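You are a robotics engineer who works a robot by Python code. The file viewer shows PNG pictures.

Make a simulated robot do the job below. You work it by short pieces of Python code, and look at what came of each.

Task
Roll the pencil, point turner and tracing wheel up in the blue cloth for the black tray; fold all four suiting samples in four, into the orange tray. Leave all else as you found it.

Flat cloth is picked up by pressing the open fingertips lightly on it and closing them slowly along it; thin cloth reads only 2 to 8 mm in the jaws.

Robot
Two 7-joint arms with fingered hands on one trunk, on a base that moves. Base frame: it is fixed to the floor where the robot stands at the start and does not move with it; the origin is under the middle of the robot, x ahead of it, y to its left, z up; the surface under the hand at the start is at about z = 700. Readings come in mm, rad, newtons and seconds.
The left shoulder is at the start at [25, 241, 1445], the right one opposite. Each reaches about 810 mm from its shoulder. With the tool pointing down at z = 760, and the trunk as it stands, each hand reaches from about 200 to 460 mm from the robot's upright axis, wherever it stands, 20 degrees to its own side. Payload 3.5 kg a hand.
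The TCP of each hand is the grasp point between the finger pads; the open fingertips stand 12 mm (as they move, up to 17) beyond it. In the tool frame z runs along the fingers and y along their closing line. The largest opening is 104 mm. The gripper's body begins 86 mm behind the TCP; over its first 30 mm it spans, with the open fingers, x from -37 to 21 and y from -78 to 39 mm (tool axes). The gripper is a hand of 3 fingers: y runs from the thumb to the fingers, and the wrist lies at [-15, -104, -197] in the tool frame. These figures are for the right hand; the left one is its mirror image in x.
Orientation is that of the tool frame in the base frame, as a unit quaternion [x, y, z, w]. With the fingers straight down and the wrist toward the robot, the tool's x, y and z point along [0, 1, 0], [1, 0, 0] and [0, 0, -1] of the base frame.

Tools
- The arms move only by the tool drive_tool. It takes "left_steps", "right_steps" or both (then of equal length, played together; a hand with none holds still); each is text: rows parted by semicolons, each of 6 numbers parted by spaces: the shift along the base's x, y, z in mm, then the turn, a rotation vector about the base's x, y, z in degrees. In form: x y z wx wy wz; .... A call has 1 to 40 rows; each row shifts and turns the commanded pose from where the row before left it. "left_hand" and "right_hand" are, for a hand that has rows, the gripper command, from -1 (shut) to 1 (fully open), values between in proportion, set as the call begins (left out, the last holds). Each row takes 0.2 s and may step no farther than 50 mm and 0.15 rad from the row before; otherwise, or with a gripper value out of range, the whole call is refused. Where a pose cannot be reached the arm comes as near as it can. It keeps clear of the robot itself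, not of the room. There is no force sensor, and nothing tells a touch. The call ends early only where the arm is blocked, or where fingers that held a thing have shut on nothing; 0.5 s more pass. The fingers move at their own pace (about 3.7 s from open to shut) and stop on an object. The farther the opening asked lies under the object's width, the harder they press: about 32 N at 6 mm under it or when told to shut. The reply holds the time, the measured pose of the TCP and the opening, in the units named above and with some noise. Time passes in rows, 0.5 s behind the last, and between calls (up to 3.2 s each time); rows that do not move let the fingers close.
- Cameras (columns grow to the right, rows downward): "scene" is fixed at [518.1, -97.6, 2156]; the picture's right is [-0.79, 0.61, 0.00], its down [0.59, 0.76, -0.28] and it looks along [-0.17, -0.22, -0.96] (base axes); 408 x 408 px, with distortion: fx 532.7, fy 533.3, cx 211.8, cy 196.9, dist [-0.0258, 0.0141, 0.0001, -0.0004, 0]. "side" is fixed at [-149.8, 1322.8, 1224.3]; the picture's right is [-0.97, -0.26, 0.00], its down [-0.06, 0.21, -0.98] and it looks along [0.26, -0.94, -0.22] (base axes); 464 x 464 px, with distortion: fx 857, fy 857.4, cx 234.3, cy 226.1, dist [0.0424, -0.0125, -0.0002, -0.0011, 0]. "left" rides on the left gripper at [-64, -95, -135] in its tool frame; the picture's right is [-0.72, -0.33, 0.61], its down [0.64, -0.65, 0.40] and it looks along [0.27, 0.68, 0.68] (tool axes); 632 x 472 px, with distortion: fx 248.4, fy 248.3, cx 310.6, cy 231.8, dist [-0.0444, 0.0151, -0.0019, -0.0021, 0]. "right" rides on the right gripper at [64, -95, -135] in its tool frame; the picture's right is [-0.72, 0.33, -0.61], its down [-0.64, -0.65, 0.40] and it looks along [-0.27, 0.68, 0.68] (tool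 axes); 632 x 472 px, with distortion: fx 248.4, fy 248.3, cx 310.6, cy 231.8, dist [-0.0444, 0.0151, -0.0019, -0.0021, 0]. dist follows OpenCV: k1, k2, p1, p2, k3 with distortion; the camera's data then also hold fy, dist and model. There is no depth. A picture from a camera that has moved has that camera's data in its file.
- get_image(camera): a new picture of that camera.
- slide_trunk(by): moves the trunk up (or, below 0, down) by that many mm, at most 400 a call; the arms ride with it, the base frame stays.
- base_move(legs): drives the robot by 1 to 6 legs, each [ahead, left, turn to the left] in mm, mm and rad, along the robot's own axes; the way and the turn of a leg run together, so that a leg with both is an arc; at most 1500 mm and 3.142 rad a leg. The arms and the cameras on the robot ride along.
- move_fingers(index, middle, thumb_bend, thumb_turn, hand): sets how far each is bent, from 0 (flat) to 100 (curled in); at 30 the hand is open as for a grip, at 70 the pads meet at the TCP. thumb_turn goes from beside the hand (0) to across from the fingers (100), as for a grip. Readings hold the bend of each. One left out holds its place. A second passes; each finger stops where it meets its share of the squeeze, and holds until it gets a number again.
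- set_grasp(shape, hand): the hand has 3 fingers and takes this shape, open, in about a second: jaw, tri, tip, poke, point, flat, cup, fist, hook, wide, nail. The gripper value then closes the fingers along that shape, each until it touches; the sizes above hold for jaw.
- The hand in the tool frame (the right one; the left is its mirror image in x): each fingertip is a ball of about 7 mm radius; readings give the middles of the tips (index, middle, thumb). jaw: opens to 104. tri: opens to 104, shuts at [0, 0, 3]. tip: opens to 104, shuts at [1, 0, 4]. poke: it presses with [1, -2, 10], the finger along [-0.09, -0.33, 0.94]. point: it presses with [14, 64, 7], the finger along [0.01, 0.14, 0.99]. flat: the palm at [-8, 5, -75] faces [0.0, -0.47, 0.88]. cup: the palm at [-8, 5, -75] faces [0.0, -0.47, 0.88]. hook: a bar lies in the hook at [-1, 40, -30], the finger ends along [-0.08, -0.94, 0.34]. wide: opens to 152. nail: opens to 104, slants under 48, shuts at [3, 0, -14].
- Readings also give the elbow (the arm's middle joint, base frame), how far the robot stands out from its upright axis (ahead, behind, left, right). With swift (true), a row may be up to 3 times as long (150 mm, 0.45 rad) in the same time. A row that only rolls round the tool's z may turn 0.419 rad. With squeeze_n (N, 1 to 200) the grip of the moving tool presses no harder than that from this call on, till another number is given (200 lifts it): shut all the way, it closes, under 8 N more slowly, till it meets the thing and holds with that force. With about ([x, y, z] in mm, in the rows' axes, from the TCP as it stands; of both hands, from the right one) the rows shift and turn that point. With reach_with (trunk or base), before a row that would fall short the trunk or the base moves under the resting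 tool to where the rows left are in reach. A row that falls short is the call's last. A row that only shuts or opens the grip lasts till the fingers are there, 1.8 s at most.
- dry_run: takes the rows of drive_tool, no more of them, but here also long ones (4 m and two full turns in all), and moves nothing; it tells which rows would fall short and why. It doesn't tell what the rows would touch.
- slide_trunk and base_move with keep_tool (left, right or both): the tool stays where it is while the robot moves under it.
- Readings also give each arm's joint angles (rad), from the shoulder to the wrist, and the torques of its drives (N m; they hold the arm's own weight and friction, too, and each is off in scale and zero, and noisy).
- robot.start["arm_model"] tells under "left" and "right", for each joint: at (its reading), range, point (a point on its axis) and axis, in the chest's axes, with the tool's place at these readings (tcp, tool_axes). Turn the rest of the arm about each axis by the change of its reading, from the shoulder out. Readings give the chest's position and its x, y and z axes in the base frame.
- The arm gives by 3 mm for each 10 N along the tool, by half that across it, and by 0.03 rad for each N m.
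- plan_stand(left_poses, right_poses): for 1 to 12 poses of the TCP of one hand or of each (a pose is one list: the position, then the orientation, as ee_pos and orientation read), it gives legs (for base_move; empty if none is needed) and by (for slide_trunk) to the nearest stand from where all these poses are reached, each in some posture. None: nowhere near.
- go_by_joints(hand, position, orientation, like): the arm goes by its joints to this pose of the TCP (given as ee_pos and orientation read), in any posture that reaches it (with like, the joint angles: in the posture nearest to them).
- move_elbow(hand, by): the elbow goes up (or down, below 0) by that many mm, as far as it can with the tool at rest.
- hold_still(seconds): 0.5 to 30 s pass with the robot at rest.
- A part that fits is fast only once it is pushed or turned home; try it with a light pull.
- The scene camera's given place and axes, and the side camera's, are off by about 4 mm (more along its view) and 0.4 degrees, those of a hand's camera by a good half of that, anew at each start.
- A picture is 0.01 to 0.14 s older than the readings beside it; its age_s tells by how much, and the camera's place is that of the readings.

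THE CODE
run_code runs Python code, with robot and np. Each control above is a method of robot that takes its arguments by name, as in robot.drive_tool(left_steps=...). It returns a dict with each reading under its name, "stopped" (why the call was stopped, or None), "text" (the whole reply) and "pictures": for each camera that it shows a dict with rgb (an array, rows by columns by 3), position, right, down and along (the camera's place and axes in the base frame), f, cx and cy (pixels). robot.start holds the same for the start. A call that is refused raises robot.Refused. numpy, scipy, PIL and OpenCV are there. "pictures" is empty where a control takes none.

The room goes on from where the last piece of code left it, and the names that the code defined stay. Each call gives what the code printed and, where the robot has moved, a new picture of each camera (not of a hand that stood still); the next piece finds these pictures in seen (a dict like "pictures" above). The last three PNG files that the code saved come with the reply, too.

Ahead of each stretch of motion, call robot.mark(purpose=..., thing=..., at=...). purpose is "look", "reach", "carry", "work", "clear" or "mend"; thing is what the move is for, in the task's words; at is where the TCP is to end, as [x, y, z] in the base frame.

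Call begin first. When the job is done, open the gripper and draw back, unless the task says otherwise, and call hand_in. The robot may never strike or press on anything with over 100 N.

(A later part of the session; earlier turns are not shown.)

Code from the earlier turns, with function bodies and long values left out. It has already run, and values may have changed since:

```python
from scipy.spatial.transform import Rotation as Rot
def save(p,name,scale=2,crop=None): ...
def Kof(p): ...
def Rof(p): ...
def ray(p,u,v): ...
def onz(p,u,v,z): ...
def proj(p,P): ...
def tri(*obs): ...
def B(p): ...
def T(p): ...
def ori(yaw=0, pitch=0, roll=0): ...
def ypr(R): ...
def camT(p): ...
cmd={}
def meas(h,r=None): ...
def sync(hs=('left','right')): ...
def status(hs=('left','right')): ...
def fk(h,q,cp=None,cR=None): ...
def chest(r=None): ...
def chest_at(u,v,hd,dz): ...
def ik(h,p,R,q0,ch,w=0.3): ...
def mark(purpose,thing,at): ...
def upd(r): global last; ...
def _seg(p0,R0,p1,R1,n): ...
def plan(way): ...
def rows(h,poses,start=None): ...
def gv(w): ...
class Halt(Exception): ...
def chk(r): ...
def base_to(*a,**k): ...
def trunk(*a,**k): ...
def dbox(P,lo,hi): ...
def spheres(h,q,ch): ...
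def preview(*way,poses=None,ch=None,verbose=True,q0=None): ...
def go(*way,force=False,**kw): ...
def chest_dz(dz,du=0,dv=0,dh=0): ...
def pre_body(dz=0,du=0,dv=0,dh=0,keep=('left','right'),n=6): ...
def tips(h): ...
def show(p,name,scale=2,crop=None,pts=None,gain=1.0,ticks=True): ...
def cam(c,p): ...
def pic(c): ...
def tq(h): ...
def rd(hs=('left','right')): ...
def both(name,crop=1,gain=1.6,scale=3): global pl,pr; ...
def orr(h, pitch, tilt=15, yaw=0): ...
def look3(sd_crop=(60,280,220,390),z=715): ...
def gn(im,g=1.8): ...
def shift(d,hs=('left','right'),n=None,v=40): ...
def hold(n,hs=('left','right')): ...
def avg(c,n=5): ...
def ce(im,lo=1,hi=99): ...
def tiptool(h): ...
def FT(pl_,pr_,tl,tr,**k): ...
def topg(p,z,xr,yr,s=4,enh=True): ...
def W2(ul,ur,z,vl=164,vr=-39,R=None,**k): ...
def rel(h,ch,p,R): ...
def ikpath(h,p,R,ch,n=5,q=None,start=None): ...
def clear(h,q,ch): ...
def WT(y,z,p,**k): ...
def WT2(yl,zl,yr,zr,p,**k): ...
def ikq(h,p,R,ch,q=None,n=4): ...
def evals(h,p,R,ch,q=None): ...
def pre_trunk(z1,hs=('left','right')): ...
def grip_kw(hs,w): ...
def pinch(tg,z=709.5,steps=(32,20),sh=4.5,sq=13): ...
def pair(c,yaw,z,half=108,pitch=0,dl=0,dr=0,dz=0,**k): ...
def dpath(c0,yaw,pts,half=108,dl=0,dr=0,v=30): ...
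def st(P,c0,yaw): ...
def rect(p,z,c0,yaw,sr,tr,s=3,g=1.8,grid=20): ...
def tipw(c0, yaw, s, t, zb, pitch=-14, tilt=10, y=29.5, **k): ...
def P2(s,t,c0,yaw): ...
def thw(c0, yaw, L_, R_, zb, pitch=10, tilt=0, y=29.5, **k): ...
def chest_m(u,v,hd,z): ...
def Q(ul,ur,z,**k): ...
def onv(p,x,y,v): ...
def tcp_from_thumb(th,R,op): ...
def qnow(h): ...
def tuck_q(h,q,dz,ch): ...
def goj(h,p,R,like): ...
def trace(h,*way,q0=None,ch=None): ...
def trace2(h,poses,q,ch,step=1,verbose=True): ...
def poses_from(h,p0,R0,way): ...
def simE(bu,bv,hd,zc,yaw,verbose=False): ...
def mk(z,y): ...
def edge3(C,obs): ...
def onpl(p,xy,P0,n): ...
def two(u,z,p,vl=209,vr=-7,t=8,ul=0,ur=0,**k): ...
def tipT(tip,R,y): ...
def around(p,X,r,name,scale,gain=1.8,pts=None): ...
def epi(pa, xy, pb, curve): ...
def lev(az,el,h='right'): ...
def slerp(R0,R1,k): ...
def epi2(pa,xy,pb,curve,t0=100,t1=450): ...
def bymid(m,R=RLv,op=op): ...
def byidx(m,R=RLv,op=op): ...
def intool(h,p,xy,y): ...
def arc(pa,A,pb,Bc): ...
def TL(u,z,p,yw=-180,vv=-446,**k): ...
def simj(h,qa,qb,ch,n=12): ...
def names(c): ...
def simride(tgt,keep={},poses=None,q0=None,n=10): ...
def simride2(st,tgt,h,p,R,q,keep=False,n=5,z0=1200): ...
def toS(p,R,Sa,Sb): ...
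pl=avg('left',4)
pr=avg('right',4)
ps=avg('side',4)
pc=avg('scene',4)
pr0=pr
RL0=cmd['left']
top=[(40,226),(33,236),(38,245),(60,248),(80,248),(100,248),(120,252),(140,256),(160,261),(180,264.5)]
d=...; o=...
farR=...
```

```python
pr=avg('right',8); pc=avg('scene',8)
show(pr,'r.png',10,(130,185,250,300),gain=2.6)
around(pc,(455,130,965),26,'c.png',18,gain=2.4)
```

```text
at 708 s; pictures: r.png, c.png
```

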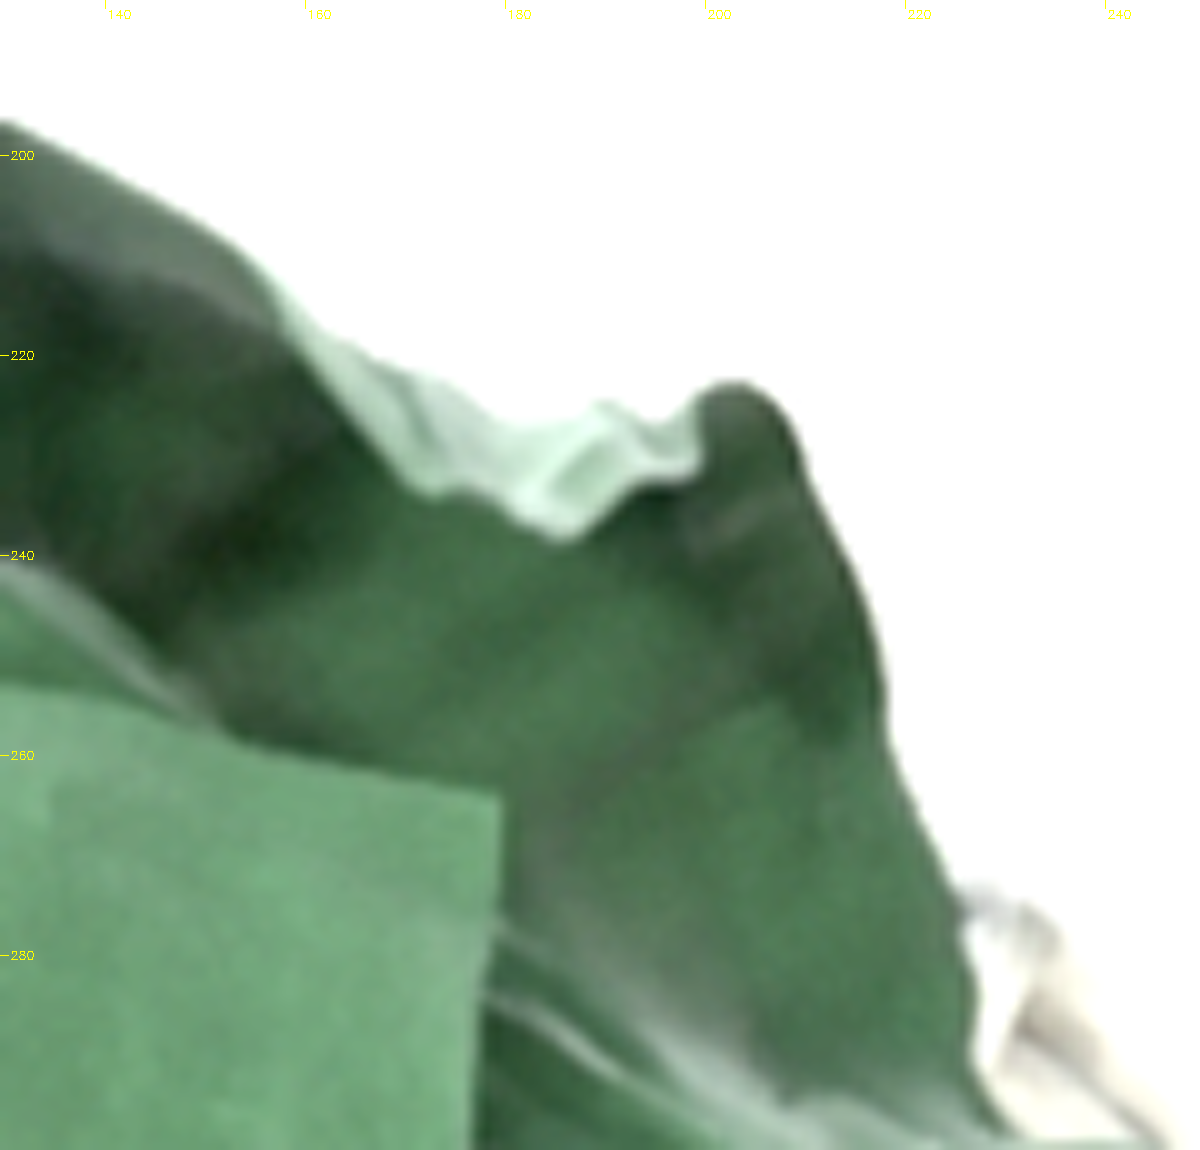

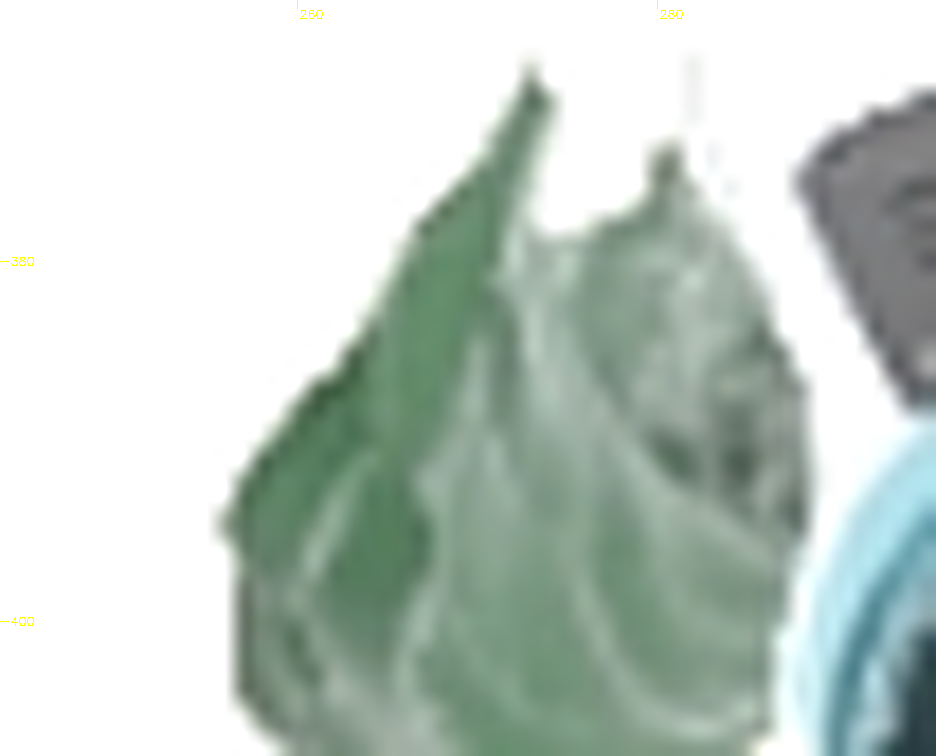

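```python
for a in [(179.5,264.5),(203,223),(186,238),(199,230),(160,212),(107,193),(287,335),(272,385),(238,415)]:
    for b in [(273,369.5),(280.5,374),(256,394.5),(264.5,391)]:
        X,e=tri((pr,*a),(pc,*b))
        if max(e)<4.5: print(a,b,X,e,'side',proj(ps,X).round(),'left',proj(pl,X).round())
show(ps,'s.png',9,(35,130,135,330),gain=2.4)
```

```text
(179.5, 264.5) (280.5, 374) [419.2 106.7 964.6] [0.3, 0.3] side [[102. 198.]] left [[330. 263.]]
(203, 223) (256, 394.5) [484.4 119.  971.1] [1.1, 1.1] side [[ 66. 192.]] left [[296. 315.]]
(186, 238) (273, 369.5) [430.6  89.7 977.9] [1.1, 1.1] side [[102. 188.]] left [[307. 259.]]
(199, 230) (264.5, 391) [468.2 118.6 970.2] [2.9, 2.9] side [[ 74. 193.]] left [[306. 304.]]
(160, 212) (273, 369.5) [ 432.4   87.9 1006.7] [0.4, 0.4] side [[101. 171.]] left [[290. 257.]]
(107, 193) (280.5, 374) [ 424.8  100.5 1041.2] [1.3, 1.3] side [[100. 151.]] left [[282. 257.]]
(287, 335) (264.5, 391) [457.1 138.6 794.2] [0.3, 0.3] side [[ 76. 299.]] left [[371. 300.]]
at 708 s; pictures: s.png
```

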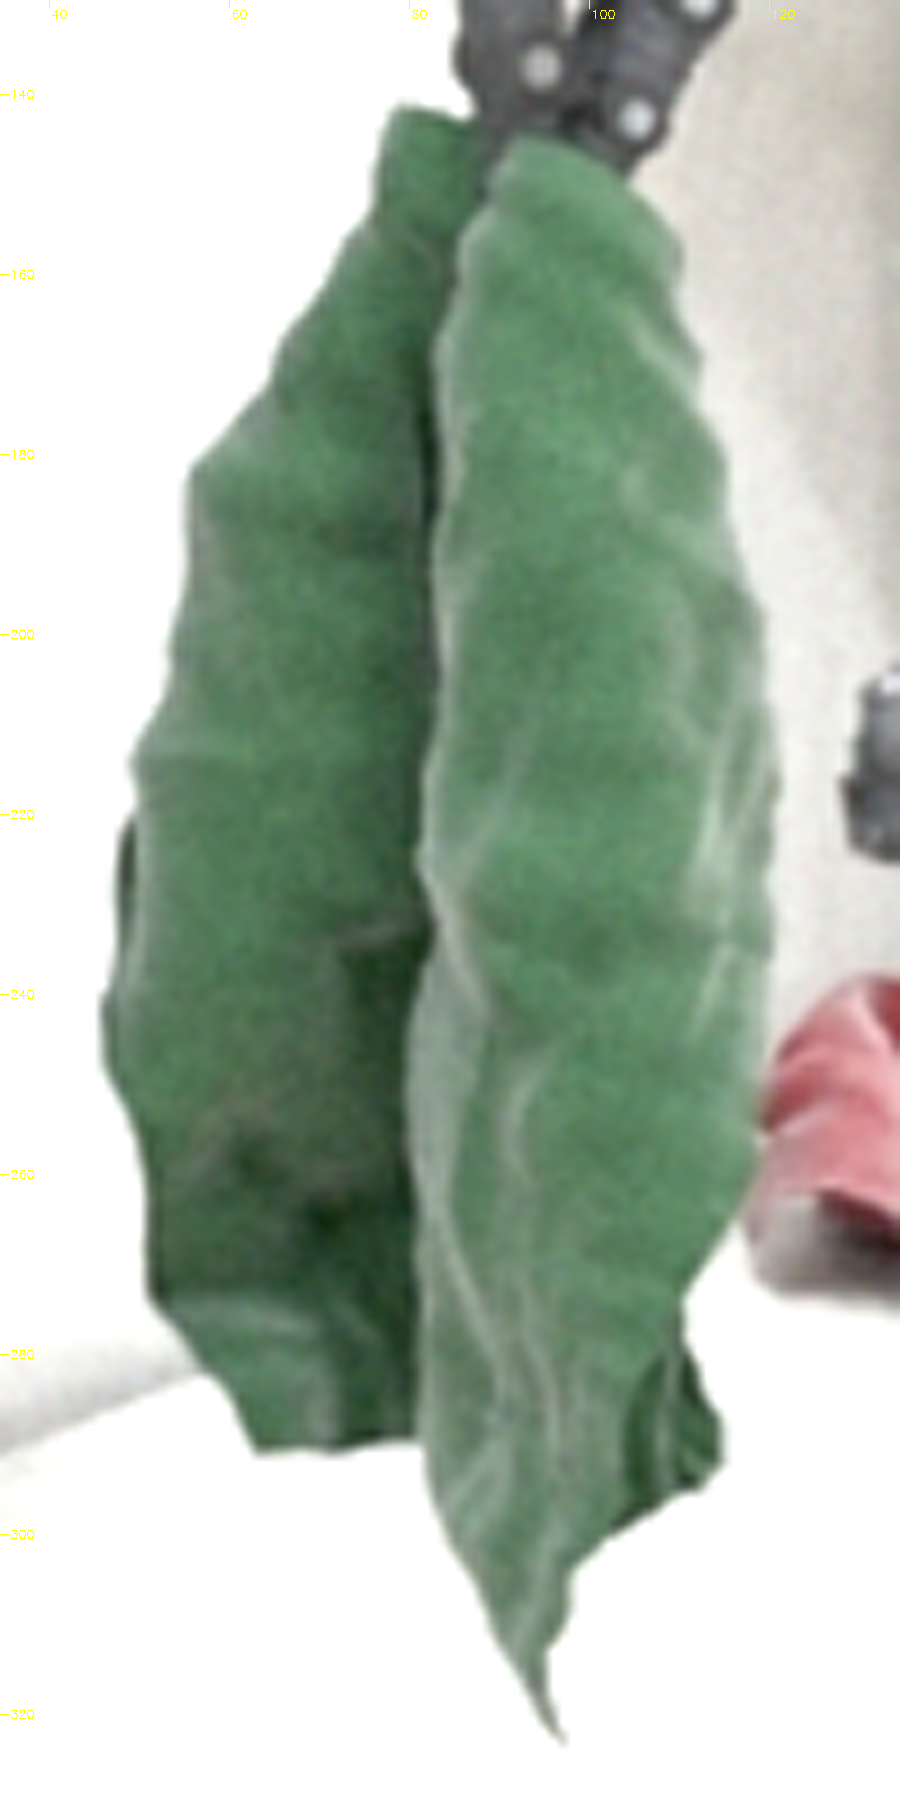

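```python
mark('reach','corner of the green suiting sample',(395,120,968))
way=[dict(left=((408,140,1050),ori(-120,-18)),right=((412,48,955),lev(100,-20)),w=0.1)]
preview(*way)
go(*way); status()
pl=avg('left',4); pr=avg('right',6); ps=avg('side',4); pc=avg('scene',6)
show(pr,'r.png',5,(60,180,340,420),gain=2.6)
around(pc,(420,100,965),36,'c.png',14,gain=2.4); show(pl,'l.png',6,(250,190,400,320),gain=2.2)
```

```text
left 4 rows; clearance (262, 'wall', 11, 3) ik err 0.0 end elbow [ 330.  423. 1278.] q [-1.1   2.52  1.33  1.64  2.1  -1.29 -0.87] ext 438
right 4 rows; clearance (71, 'shelf', 5, 3) ik err 0.0 end elbow [  74. -228.  970.] q [ 0.75  0.27 -0.66  1.44  1.57 -0.9   0.33] ext 474
left pos [ 407.5  140.5 1050.2] ypr [-119.8  -17.9   -0.2] err [-0.5  0.5  0.2] w 0.0 elbow [ 326.  421. 1294.] q [-1.02  2.53  1.22  1.64  2.17 -1.24 -0.9 ]
right pos [411.5  48.5 954.9] ypr [10.3  0.1 70.1] err [-0.5  0.5 -0.1] w 28.1 elbow [  73. -221.  966.] q [ 0.74  0.24 -0.62  1.44  1.55 -0.93  0.32]
t 708.9 base [-83. 137.] -16.5 chest [ -40.  123. 1199.] stopped None
at 709 s; pictures: scene, right, left, side, r.png, c.png, l.png
```

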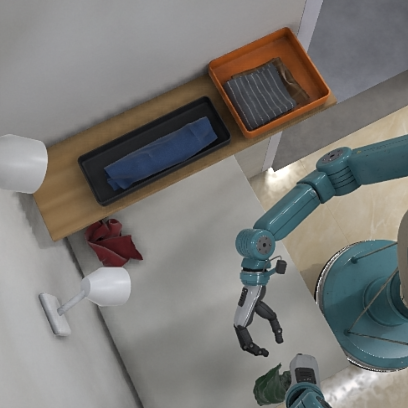

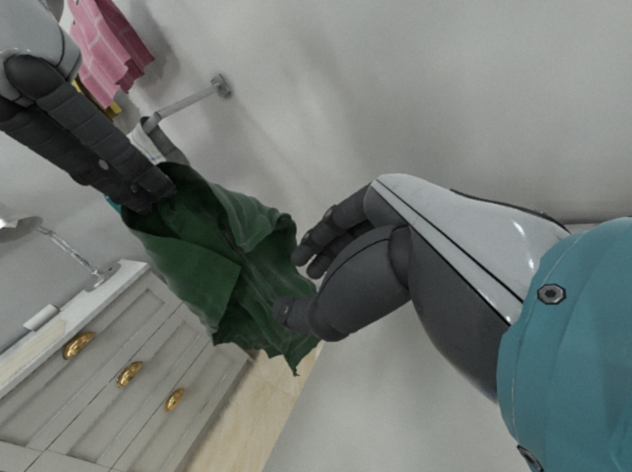

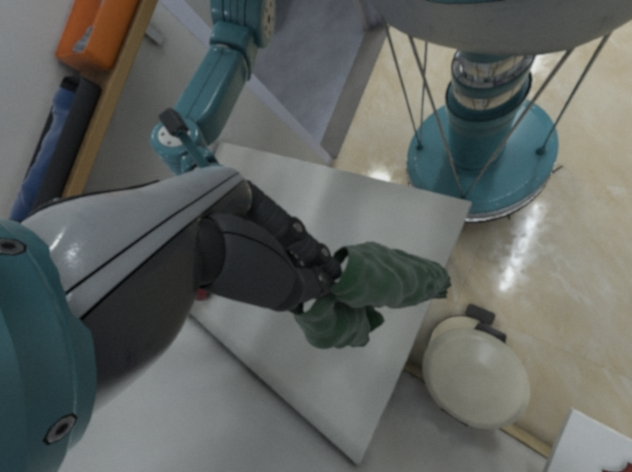

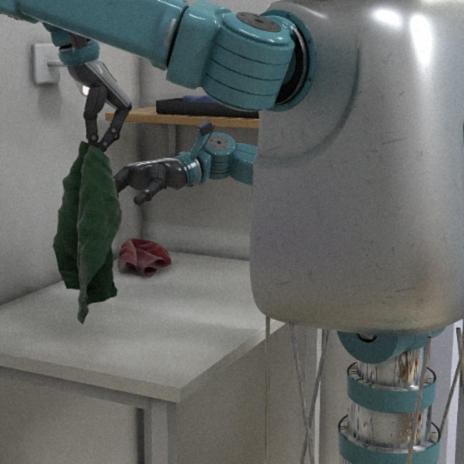

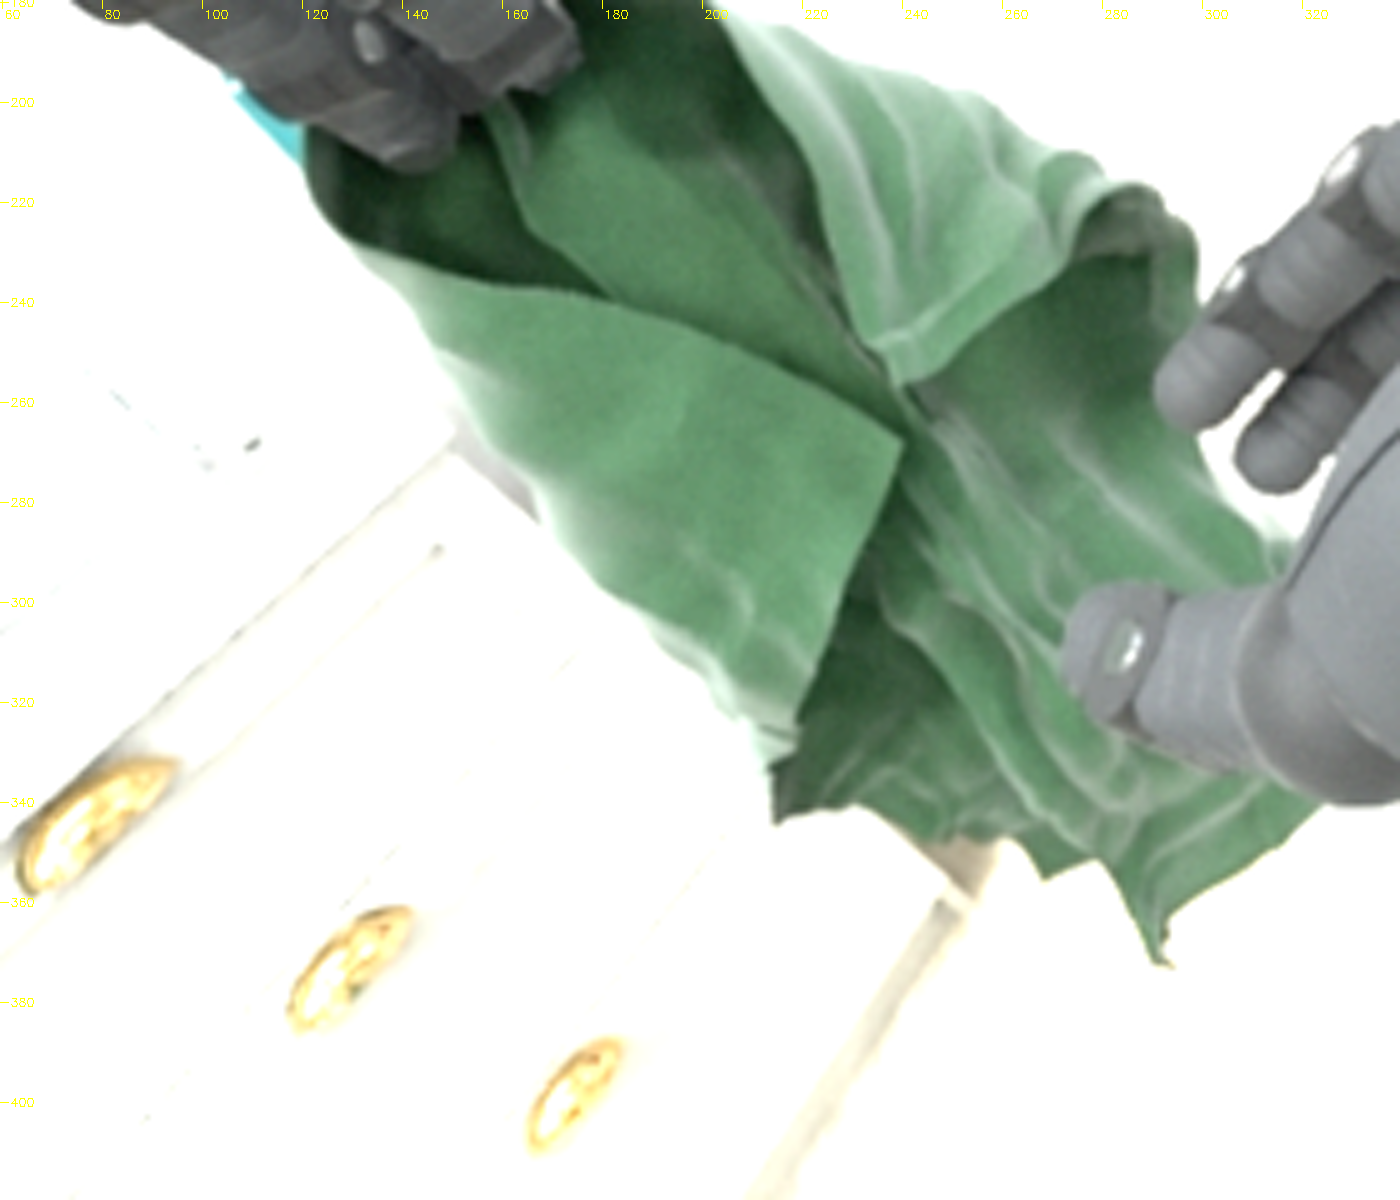

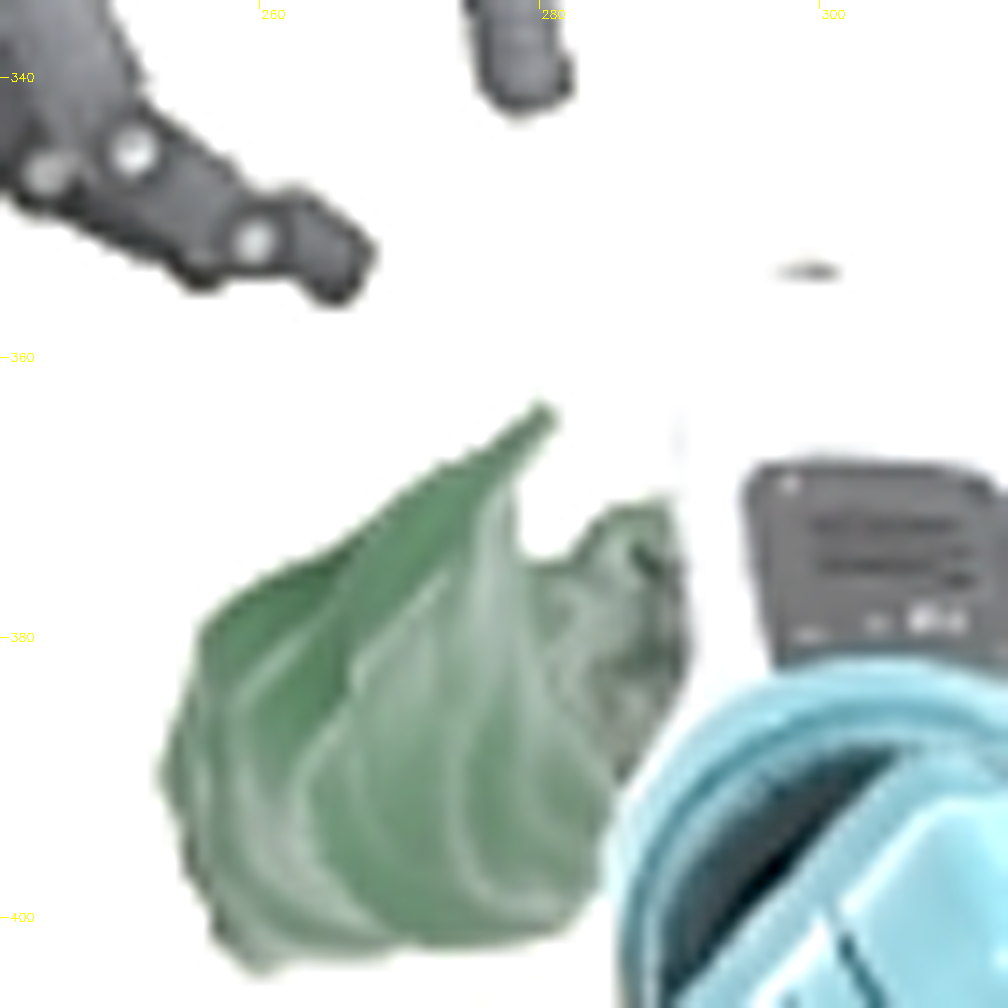

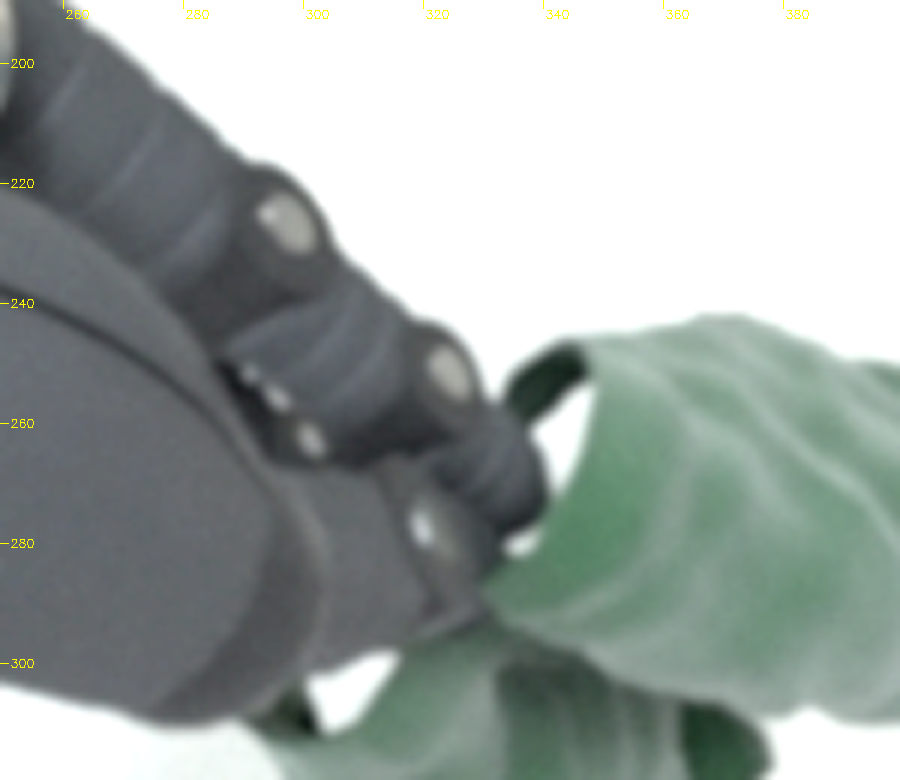

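```python
def moved(p,old,new):
    """picture p, as if the cloth (riding with the hand) had stayed and the camera moved"""
    Rr=new[1]*old[1].inv(); yaw=Rr.as_rotvec()[2]; Z=Rot.from_euler('z',yaw)
    q=dict(p); pos=T(np.array(p['position'],float)); q['position']=B(Z.apply(pos-old[0])+new[0])
    for k in ('right','down','along'): q[k]=Z.apply(np.array(p[k],float))
    return q
prm=moved(pr0,RL0,cmd['left'])
for a,b in [((179.5,264.5),(240,267.5)),((186,238),(238,256)),((203,223),(288,217)),((272,385),(294,373)),((238,415),(268,356))]:
    print(a,b,tri((prm,*a),(pr,*b)))
print(tri((pr,238,256),(pc,280.5,364)), tri((pr,240,267.5),(pc,289,370)))
top=[(121,212),(128,226),(140,232),(160,237),(180,239),(200,247),(220,256),(240,267.5)]
for xy in [(60,248),(80,248),(100,248),(120,252),(140,256),(160,261)]: print('top',xy,epi2(prm,xy,pr,top,200,330))
side=[(240,267.5),(234,283),(228,300),(222,314),(218,328)]
for xy in [(178,285),(176,305),(173,330)]: print('side',xy,epi2(prm,xy,pr,side,200,330))
far=[(200,175),(210,192),(221,213),(227,235),(232,248),(238,256),(250,251),(270,236),(278,222),(288,217)]
for xy in [(150,207),(160,218),(171,233),(193,233),(199,230)]: print('far',xy,epi2(prm,xy,pr,far,200,330))
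```

```text
(179.5, 264.5) (240, 267.5) (array([401.7,  85.2, 973.4]), [3.1, 3.1])
(186, 238) (238, 256) (array([398.7,  64.7, 987.8]), [5.9, 5.9])
(203, 223) (288, 217) (array([456. ,  75.4, 977. ]), [0.5, 0.5])
(272, 385) (294, 373) (array([375.6,  99.8, 848.6]), [1.0, 1.0])
(238, 415) (268, 356) (array([384.4, 164.4, 825.7]), [1.8, 1.8])
(array([408.7,  88.7, 981.5]), [2.2, 2.2]) (array([403.4, 105.8, 967.3]), [4.7, 4.7])
top (60, 248) (array([ 380.9,  111.1, 1027.3]), 0.2, array([153.8, 235.5]))
top (80, 248) (array([ 385.5,  107.1, 1020.7]), 0.2, array([168.7, 237.9]))
top (100, 248) (array([ 390.1,  102.5, 1013.6]), 0.3, array([184.6, 240.8]))
top (120, 252) (array([ 393.9,   99. , 1003.9]), 0.1, array([200., 247.]))
top (140, 256) (array([397.1,  94.4, 993.6]), 0.0, array([215.9, 254.2]))
top (160, 261) (array([399.6,  89.5, 982.1]), 0.1, array([231.8, 262.8]))
side (178, 285) (array([412.7, 107.8, 956.6]), 8.6, array([240. , 267.5]))
side (176, 305) (array([383.3,  96.5, 954. ]), 8.2, array([228., 300.]))
side (173, 330) (array([391.2, 125.9, 936.2]), 7.4, array([228., 300.]))
far (150, 207) (array([ 409.8,   68.6, 1012.9]), 7.4, array([223.3, 221.5]))
far (160, 218) (array([ 409.4,   69.6, 1003.5]), 11.7, array([226.8, 234.4]))
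far (171, 233) (array([407.7,  71.7, 991.2]), 6.1, array([247.8, 251.9]))
far (193, 233) (array([445.9,  83.4, 976.7]), 0.1, array([275.7, 225.9]))
far (199, 230) (array([459.2,  85. , 973.6]), 0.1, array([284.7, 218.7]))
at 709 s; pictures: none, as the robot has not moved
```

```python
tl=tips('left'); print(tl.round(1)); print('now',proj(pr,tl).round(1)); print('moved',proj(prm,tl).round(1))
for p_ in (pr0,prm,pr): print(T(np.array(p_['position'])).round(), [k for k in p_])
pr=avg('right',6)
show(pr,'r.png',5,(60,140,340,400),gain=2.6,pts=np.vstack([tl,[[403,106,967],[409,89,981]]]))
show(prm,'r0.png',5,(20,160,300,420),gain=2.6,pts=np.vstack([tl,[[403,106,967],[409,89,981]]]))
```

```text
[[ 399.5  144.9 1046.2]
 [ 417.6  136.6 1046.4]
 [ 409.3  144.  1048.3]]
now [[140.5 201.8]
 [163.1 186.2]
 [149.3 191.8]]
moved [[ 25.4 243.3]
 [ 55.2 225. ]
 [ 36.3 233.9]]
[ 305.  -44. 1002.] ['position', 'right', 'down', 'along', 'f', 'cx', 'cy', 'fy', 'dist', 'model', 'age_s', 'rgb']
[ 246.    3. 1002.] ['position', 'right', 'down', 'along', 'f', 'cx', 'cy', 'fy', 'dist', 'model', 'age_s', 'rgb']
[ 345.   -9. 1062.] ['position', 'right', 'down', 'along', 'f', 'cx', 'cy', 'fy', 'dist', 'model', 'age_s', 'rgb']
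at 711 s; pictures: r.png, r0.png
```

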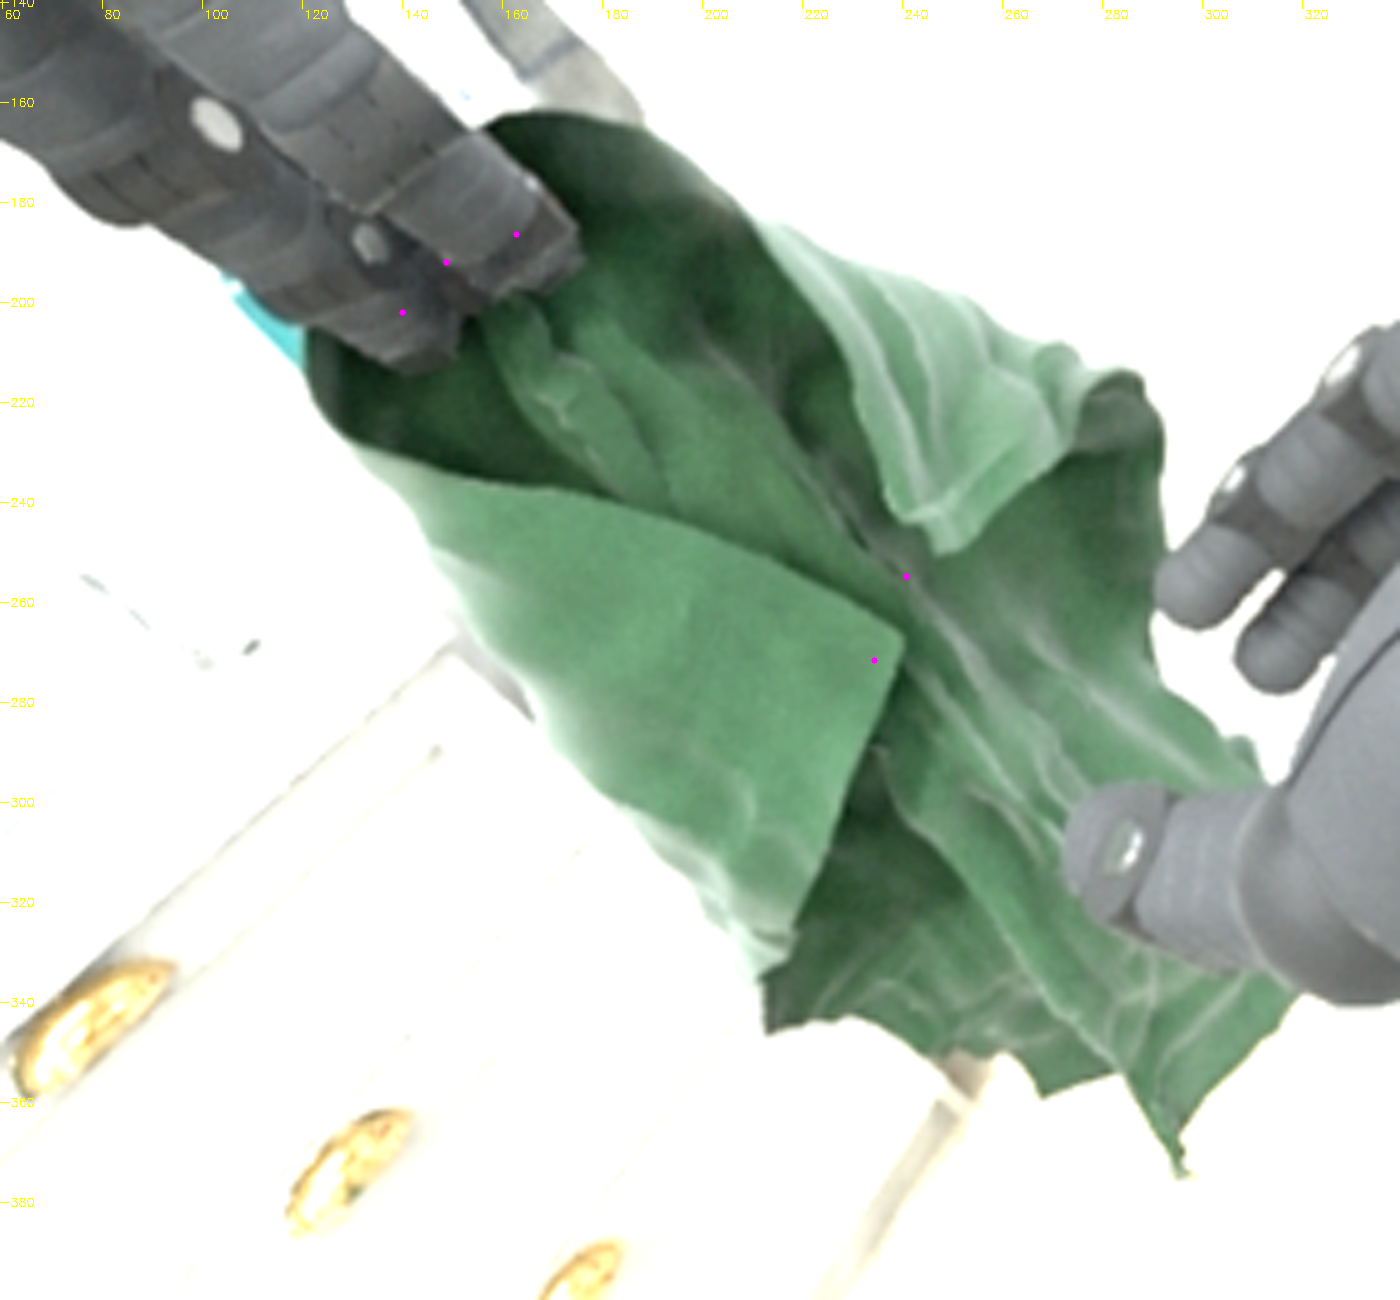

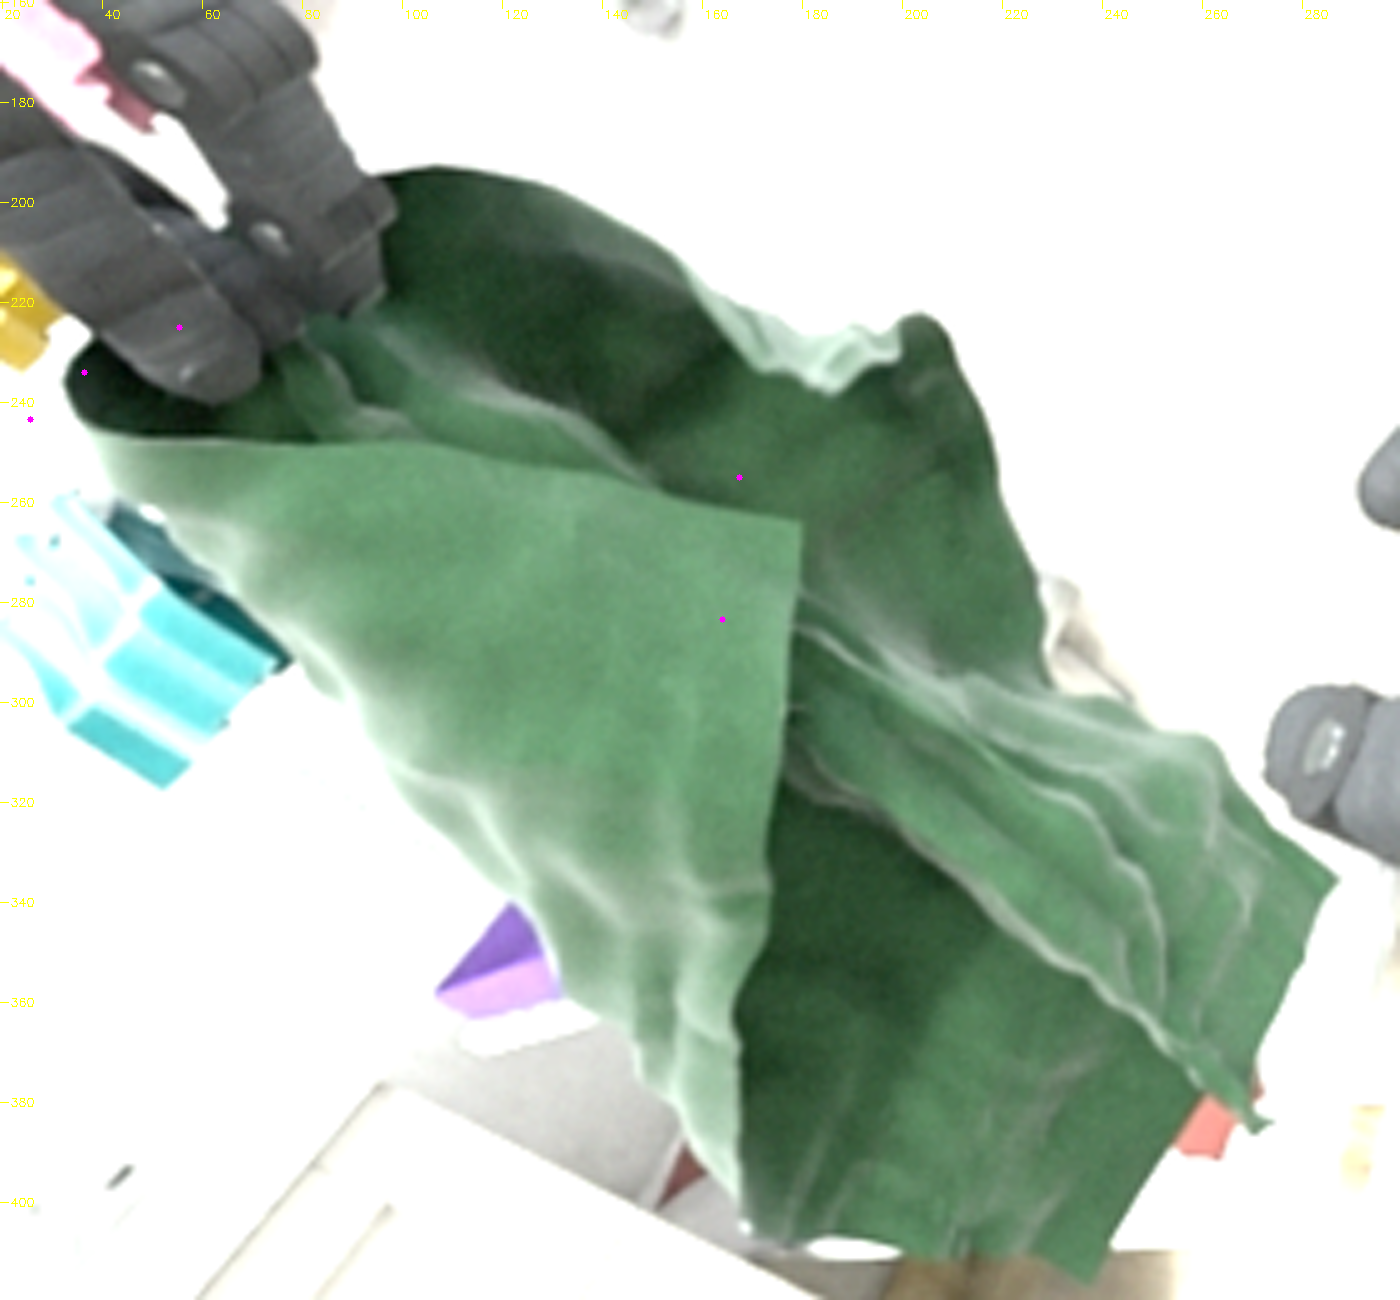

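```python
def moved(p,old,new):
    Rr=new[1]*old[1].inv(); Z=Rot.from_euler('z',Rr.as_rotvec()[2])
    q=dict(p); q['position']=Z.apply(np.array(p['position'],float)-old[0])+new[0]
    for k in ('right','down','along'): q[k]=Z.apply(np.array(p[k],float))
    return q
prm=moved(pr0,RL0,cmd['left']); print(proj(prm,tl).round())
for a,b in [((179.5,264.5),(240,267)),((186,238),(247,250)),((203,223),(284,214)),((272,385),(296,375))]:
    print(a,b,tri((prm,*a),(pr,*b)))
for xy in [(60,248),(80,248),(100,248),(120,252),(140,256),(160,261)]: print('top',xy,epi2(prm,xy,pr,top,200,330))
side=[(240,267),(234,285),(228,300),(222,315),(217,328)]
for xy in [(178,285),(176,305),(173,330)]: print('side',xy,epi2(prm,xy,pr,side,200,330))
print(tips('right').round(1))
```

```text
[[ 58. 228.]
 [ 81. 213.]
 [ 66. 220.]]
(179.5, 264.5) (240, 267) (array([410.2, 108.8, 964. ]), [0.0, 0.0])
(186, 238) (247, 250) (array([415.7,  88.5, 978.4]), [1.1, 1.1])
(203, 223) (284, 214) (array([469.5,  95.1, 971.5]), [0.2, 0.2])
(272, 385) (296, 375) (array([381.9, 131.2, 808.4]), [1.3, 1.3])
top (60, 248) (array([ 382.4,  140.6, 1032.5]), 0.1, array([136.3, 230.2]))
top (80, 248) (array([ 385.8,  133.8, 1024.3]), 0.0, array([151.8, 234.9]))
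top (100, 248) (array([ 391.5,  128.3, 1015.7]), 0.2, array([168.7, 237.9]))
top (120, 252) (array([ 398.9,  126.8, 1004.3]), 0.1, array([187.7, 242.1]))
top (140, 256) (array([403.6, 122. , 991.7]), 0.1, array([205.1, 249.3]))
top (160, 261) (array([407.9, 117. , 977.5]), 0.1, array([223.1, 257.8]))
side (178, 285) (array([401.7, 119.9, 952.3]), 0.1, array([234.8, 282.7]))
side (176, 305) (array([388.3, 126.1, 942.9]), 0.0, array([227.7, 300.8]))
side (173, 330) (array([380.8, 142.8, 928.6]), 0.0, array([222.5, 313.8]))
[[430.6  58.1 959.9]
 [431.5  52.4 943.5]
 [390.8  47.5 954.4]]
at 711 s; pictures: none, as the robot has not moved
```

```python
way=[dict(right=((405,100,950),lev(108,-20)),n=3),dict(right=((396,124,962),lev(114,-27)),n=3)]
preview(*way)
pr1=pr
go(*way); status(['right'])
pl=avg('left',4); pr=avg('right',6); ps=avg('side',4); pc=avg('scene',6)
show(pr,'r.png',6,(170,150,390,370),gain=2.6,pts=np.array([[410,109,964],[391,128,968.5]]))
around(pc,(420,100,965),36,'c.png',14,gain=2.4); show(pl,'l.png',6,(250,190,400,320),gain=2.2)
```

```text
right 6 rows; clearance (81, 'shelf', 5, 0) ik err 0.0 end elbow [ 123. -200.  999.] q [ 0.93  0.14 -0.85  1.33  1.59 -0.98  0.28] ext 492
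right pos [395.3 124.1 961. ] ypr [24.2  0.2 62.9] err [-0.7  0.1 -1. ] w 28.1 elbow [ 117. -186.  989.] q [ 0.88  0.1  -0.75  1.33  1.51 -1.05  0.27]
t 712.8 base [-83. 137.] -16.5 chest [ -40.  123. 1200.] stopped None
at 713 s; pictures: scene, right, side, r.png, c.png, l.png
```

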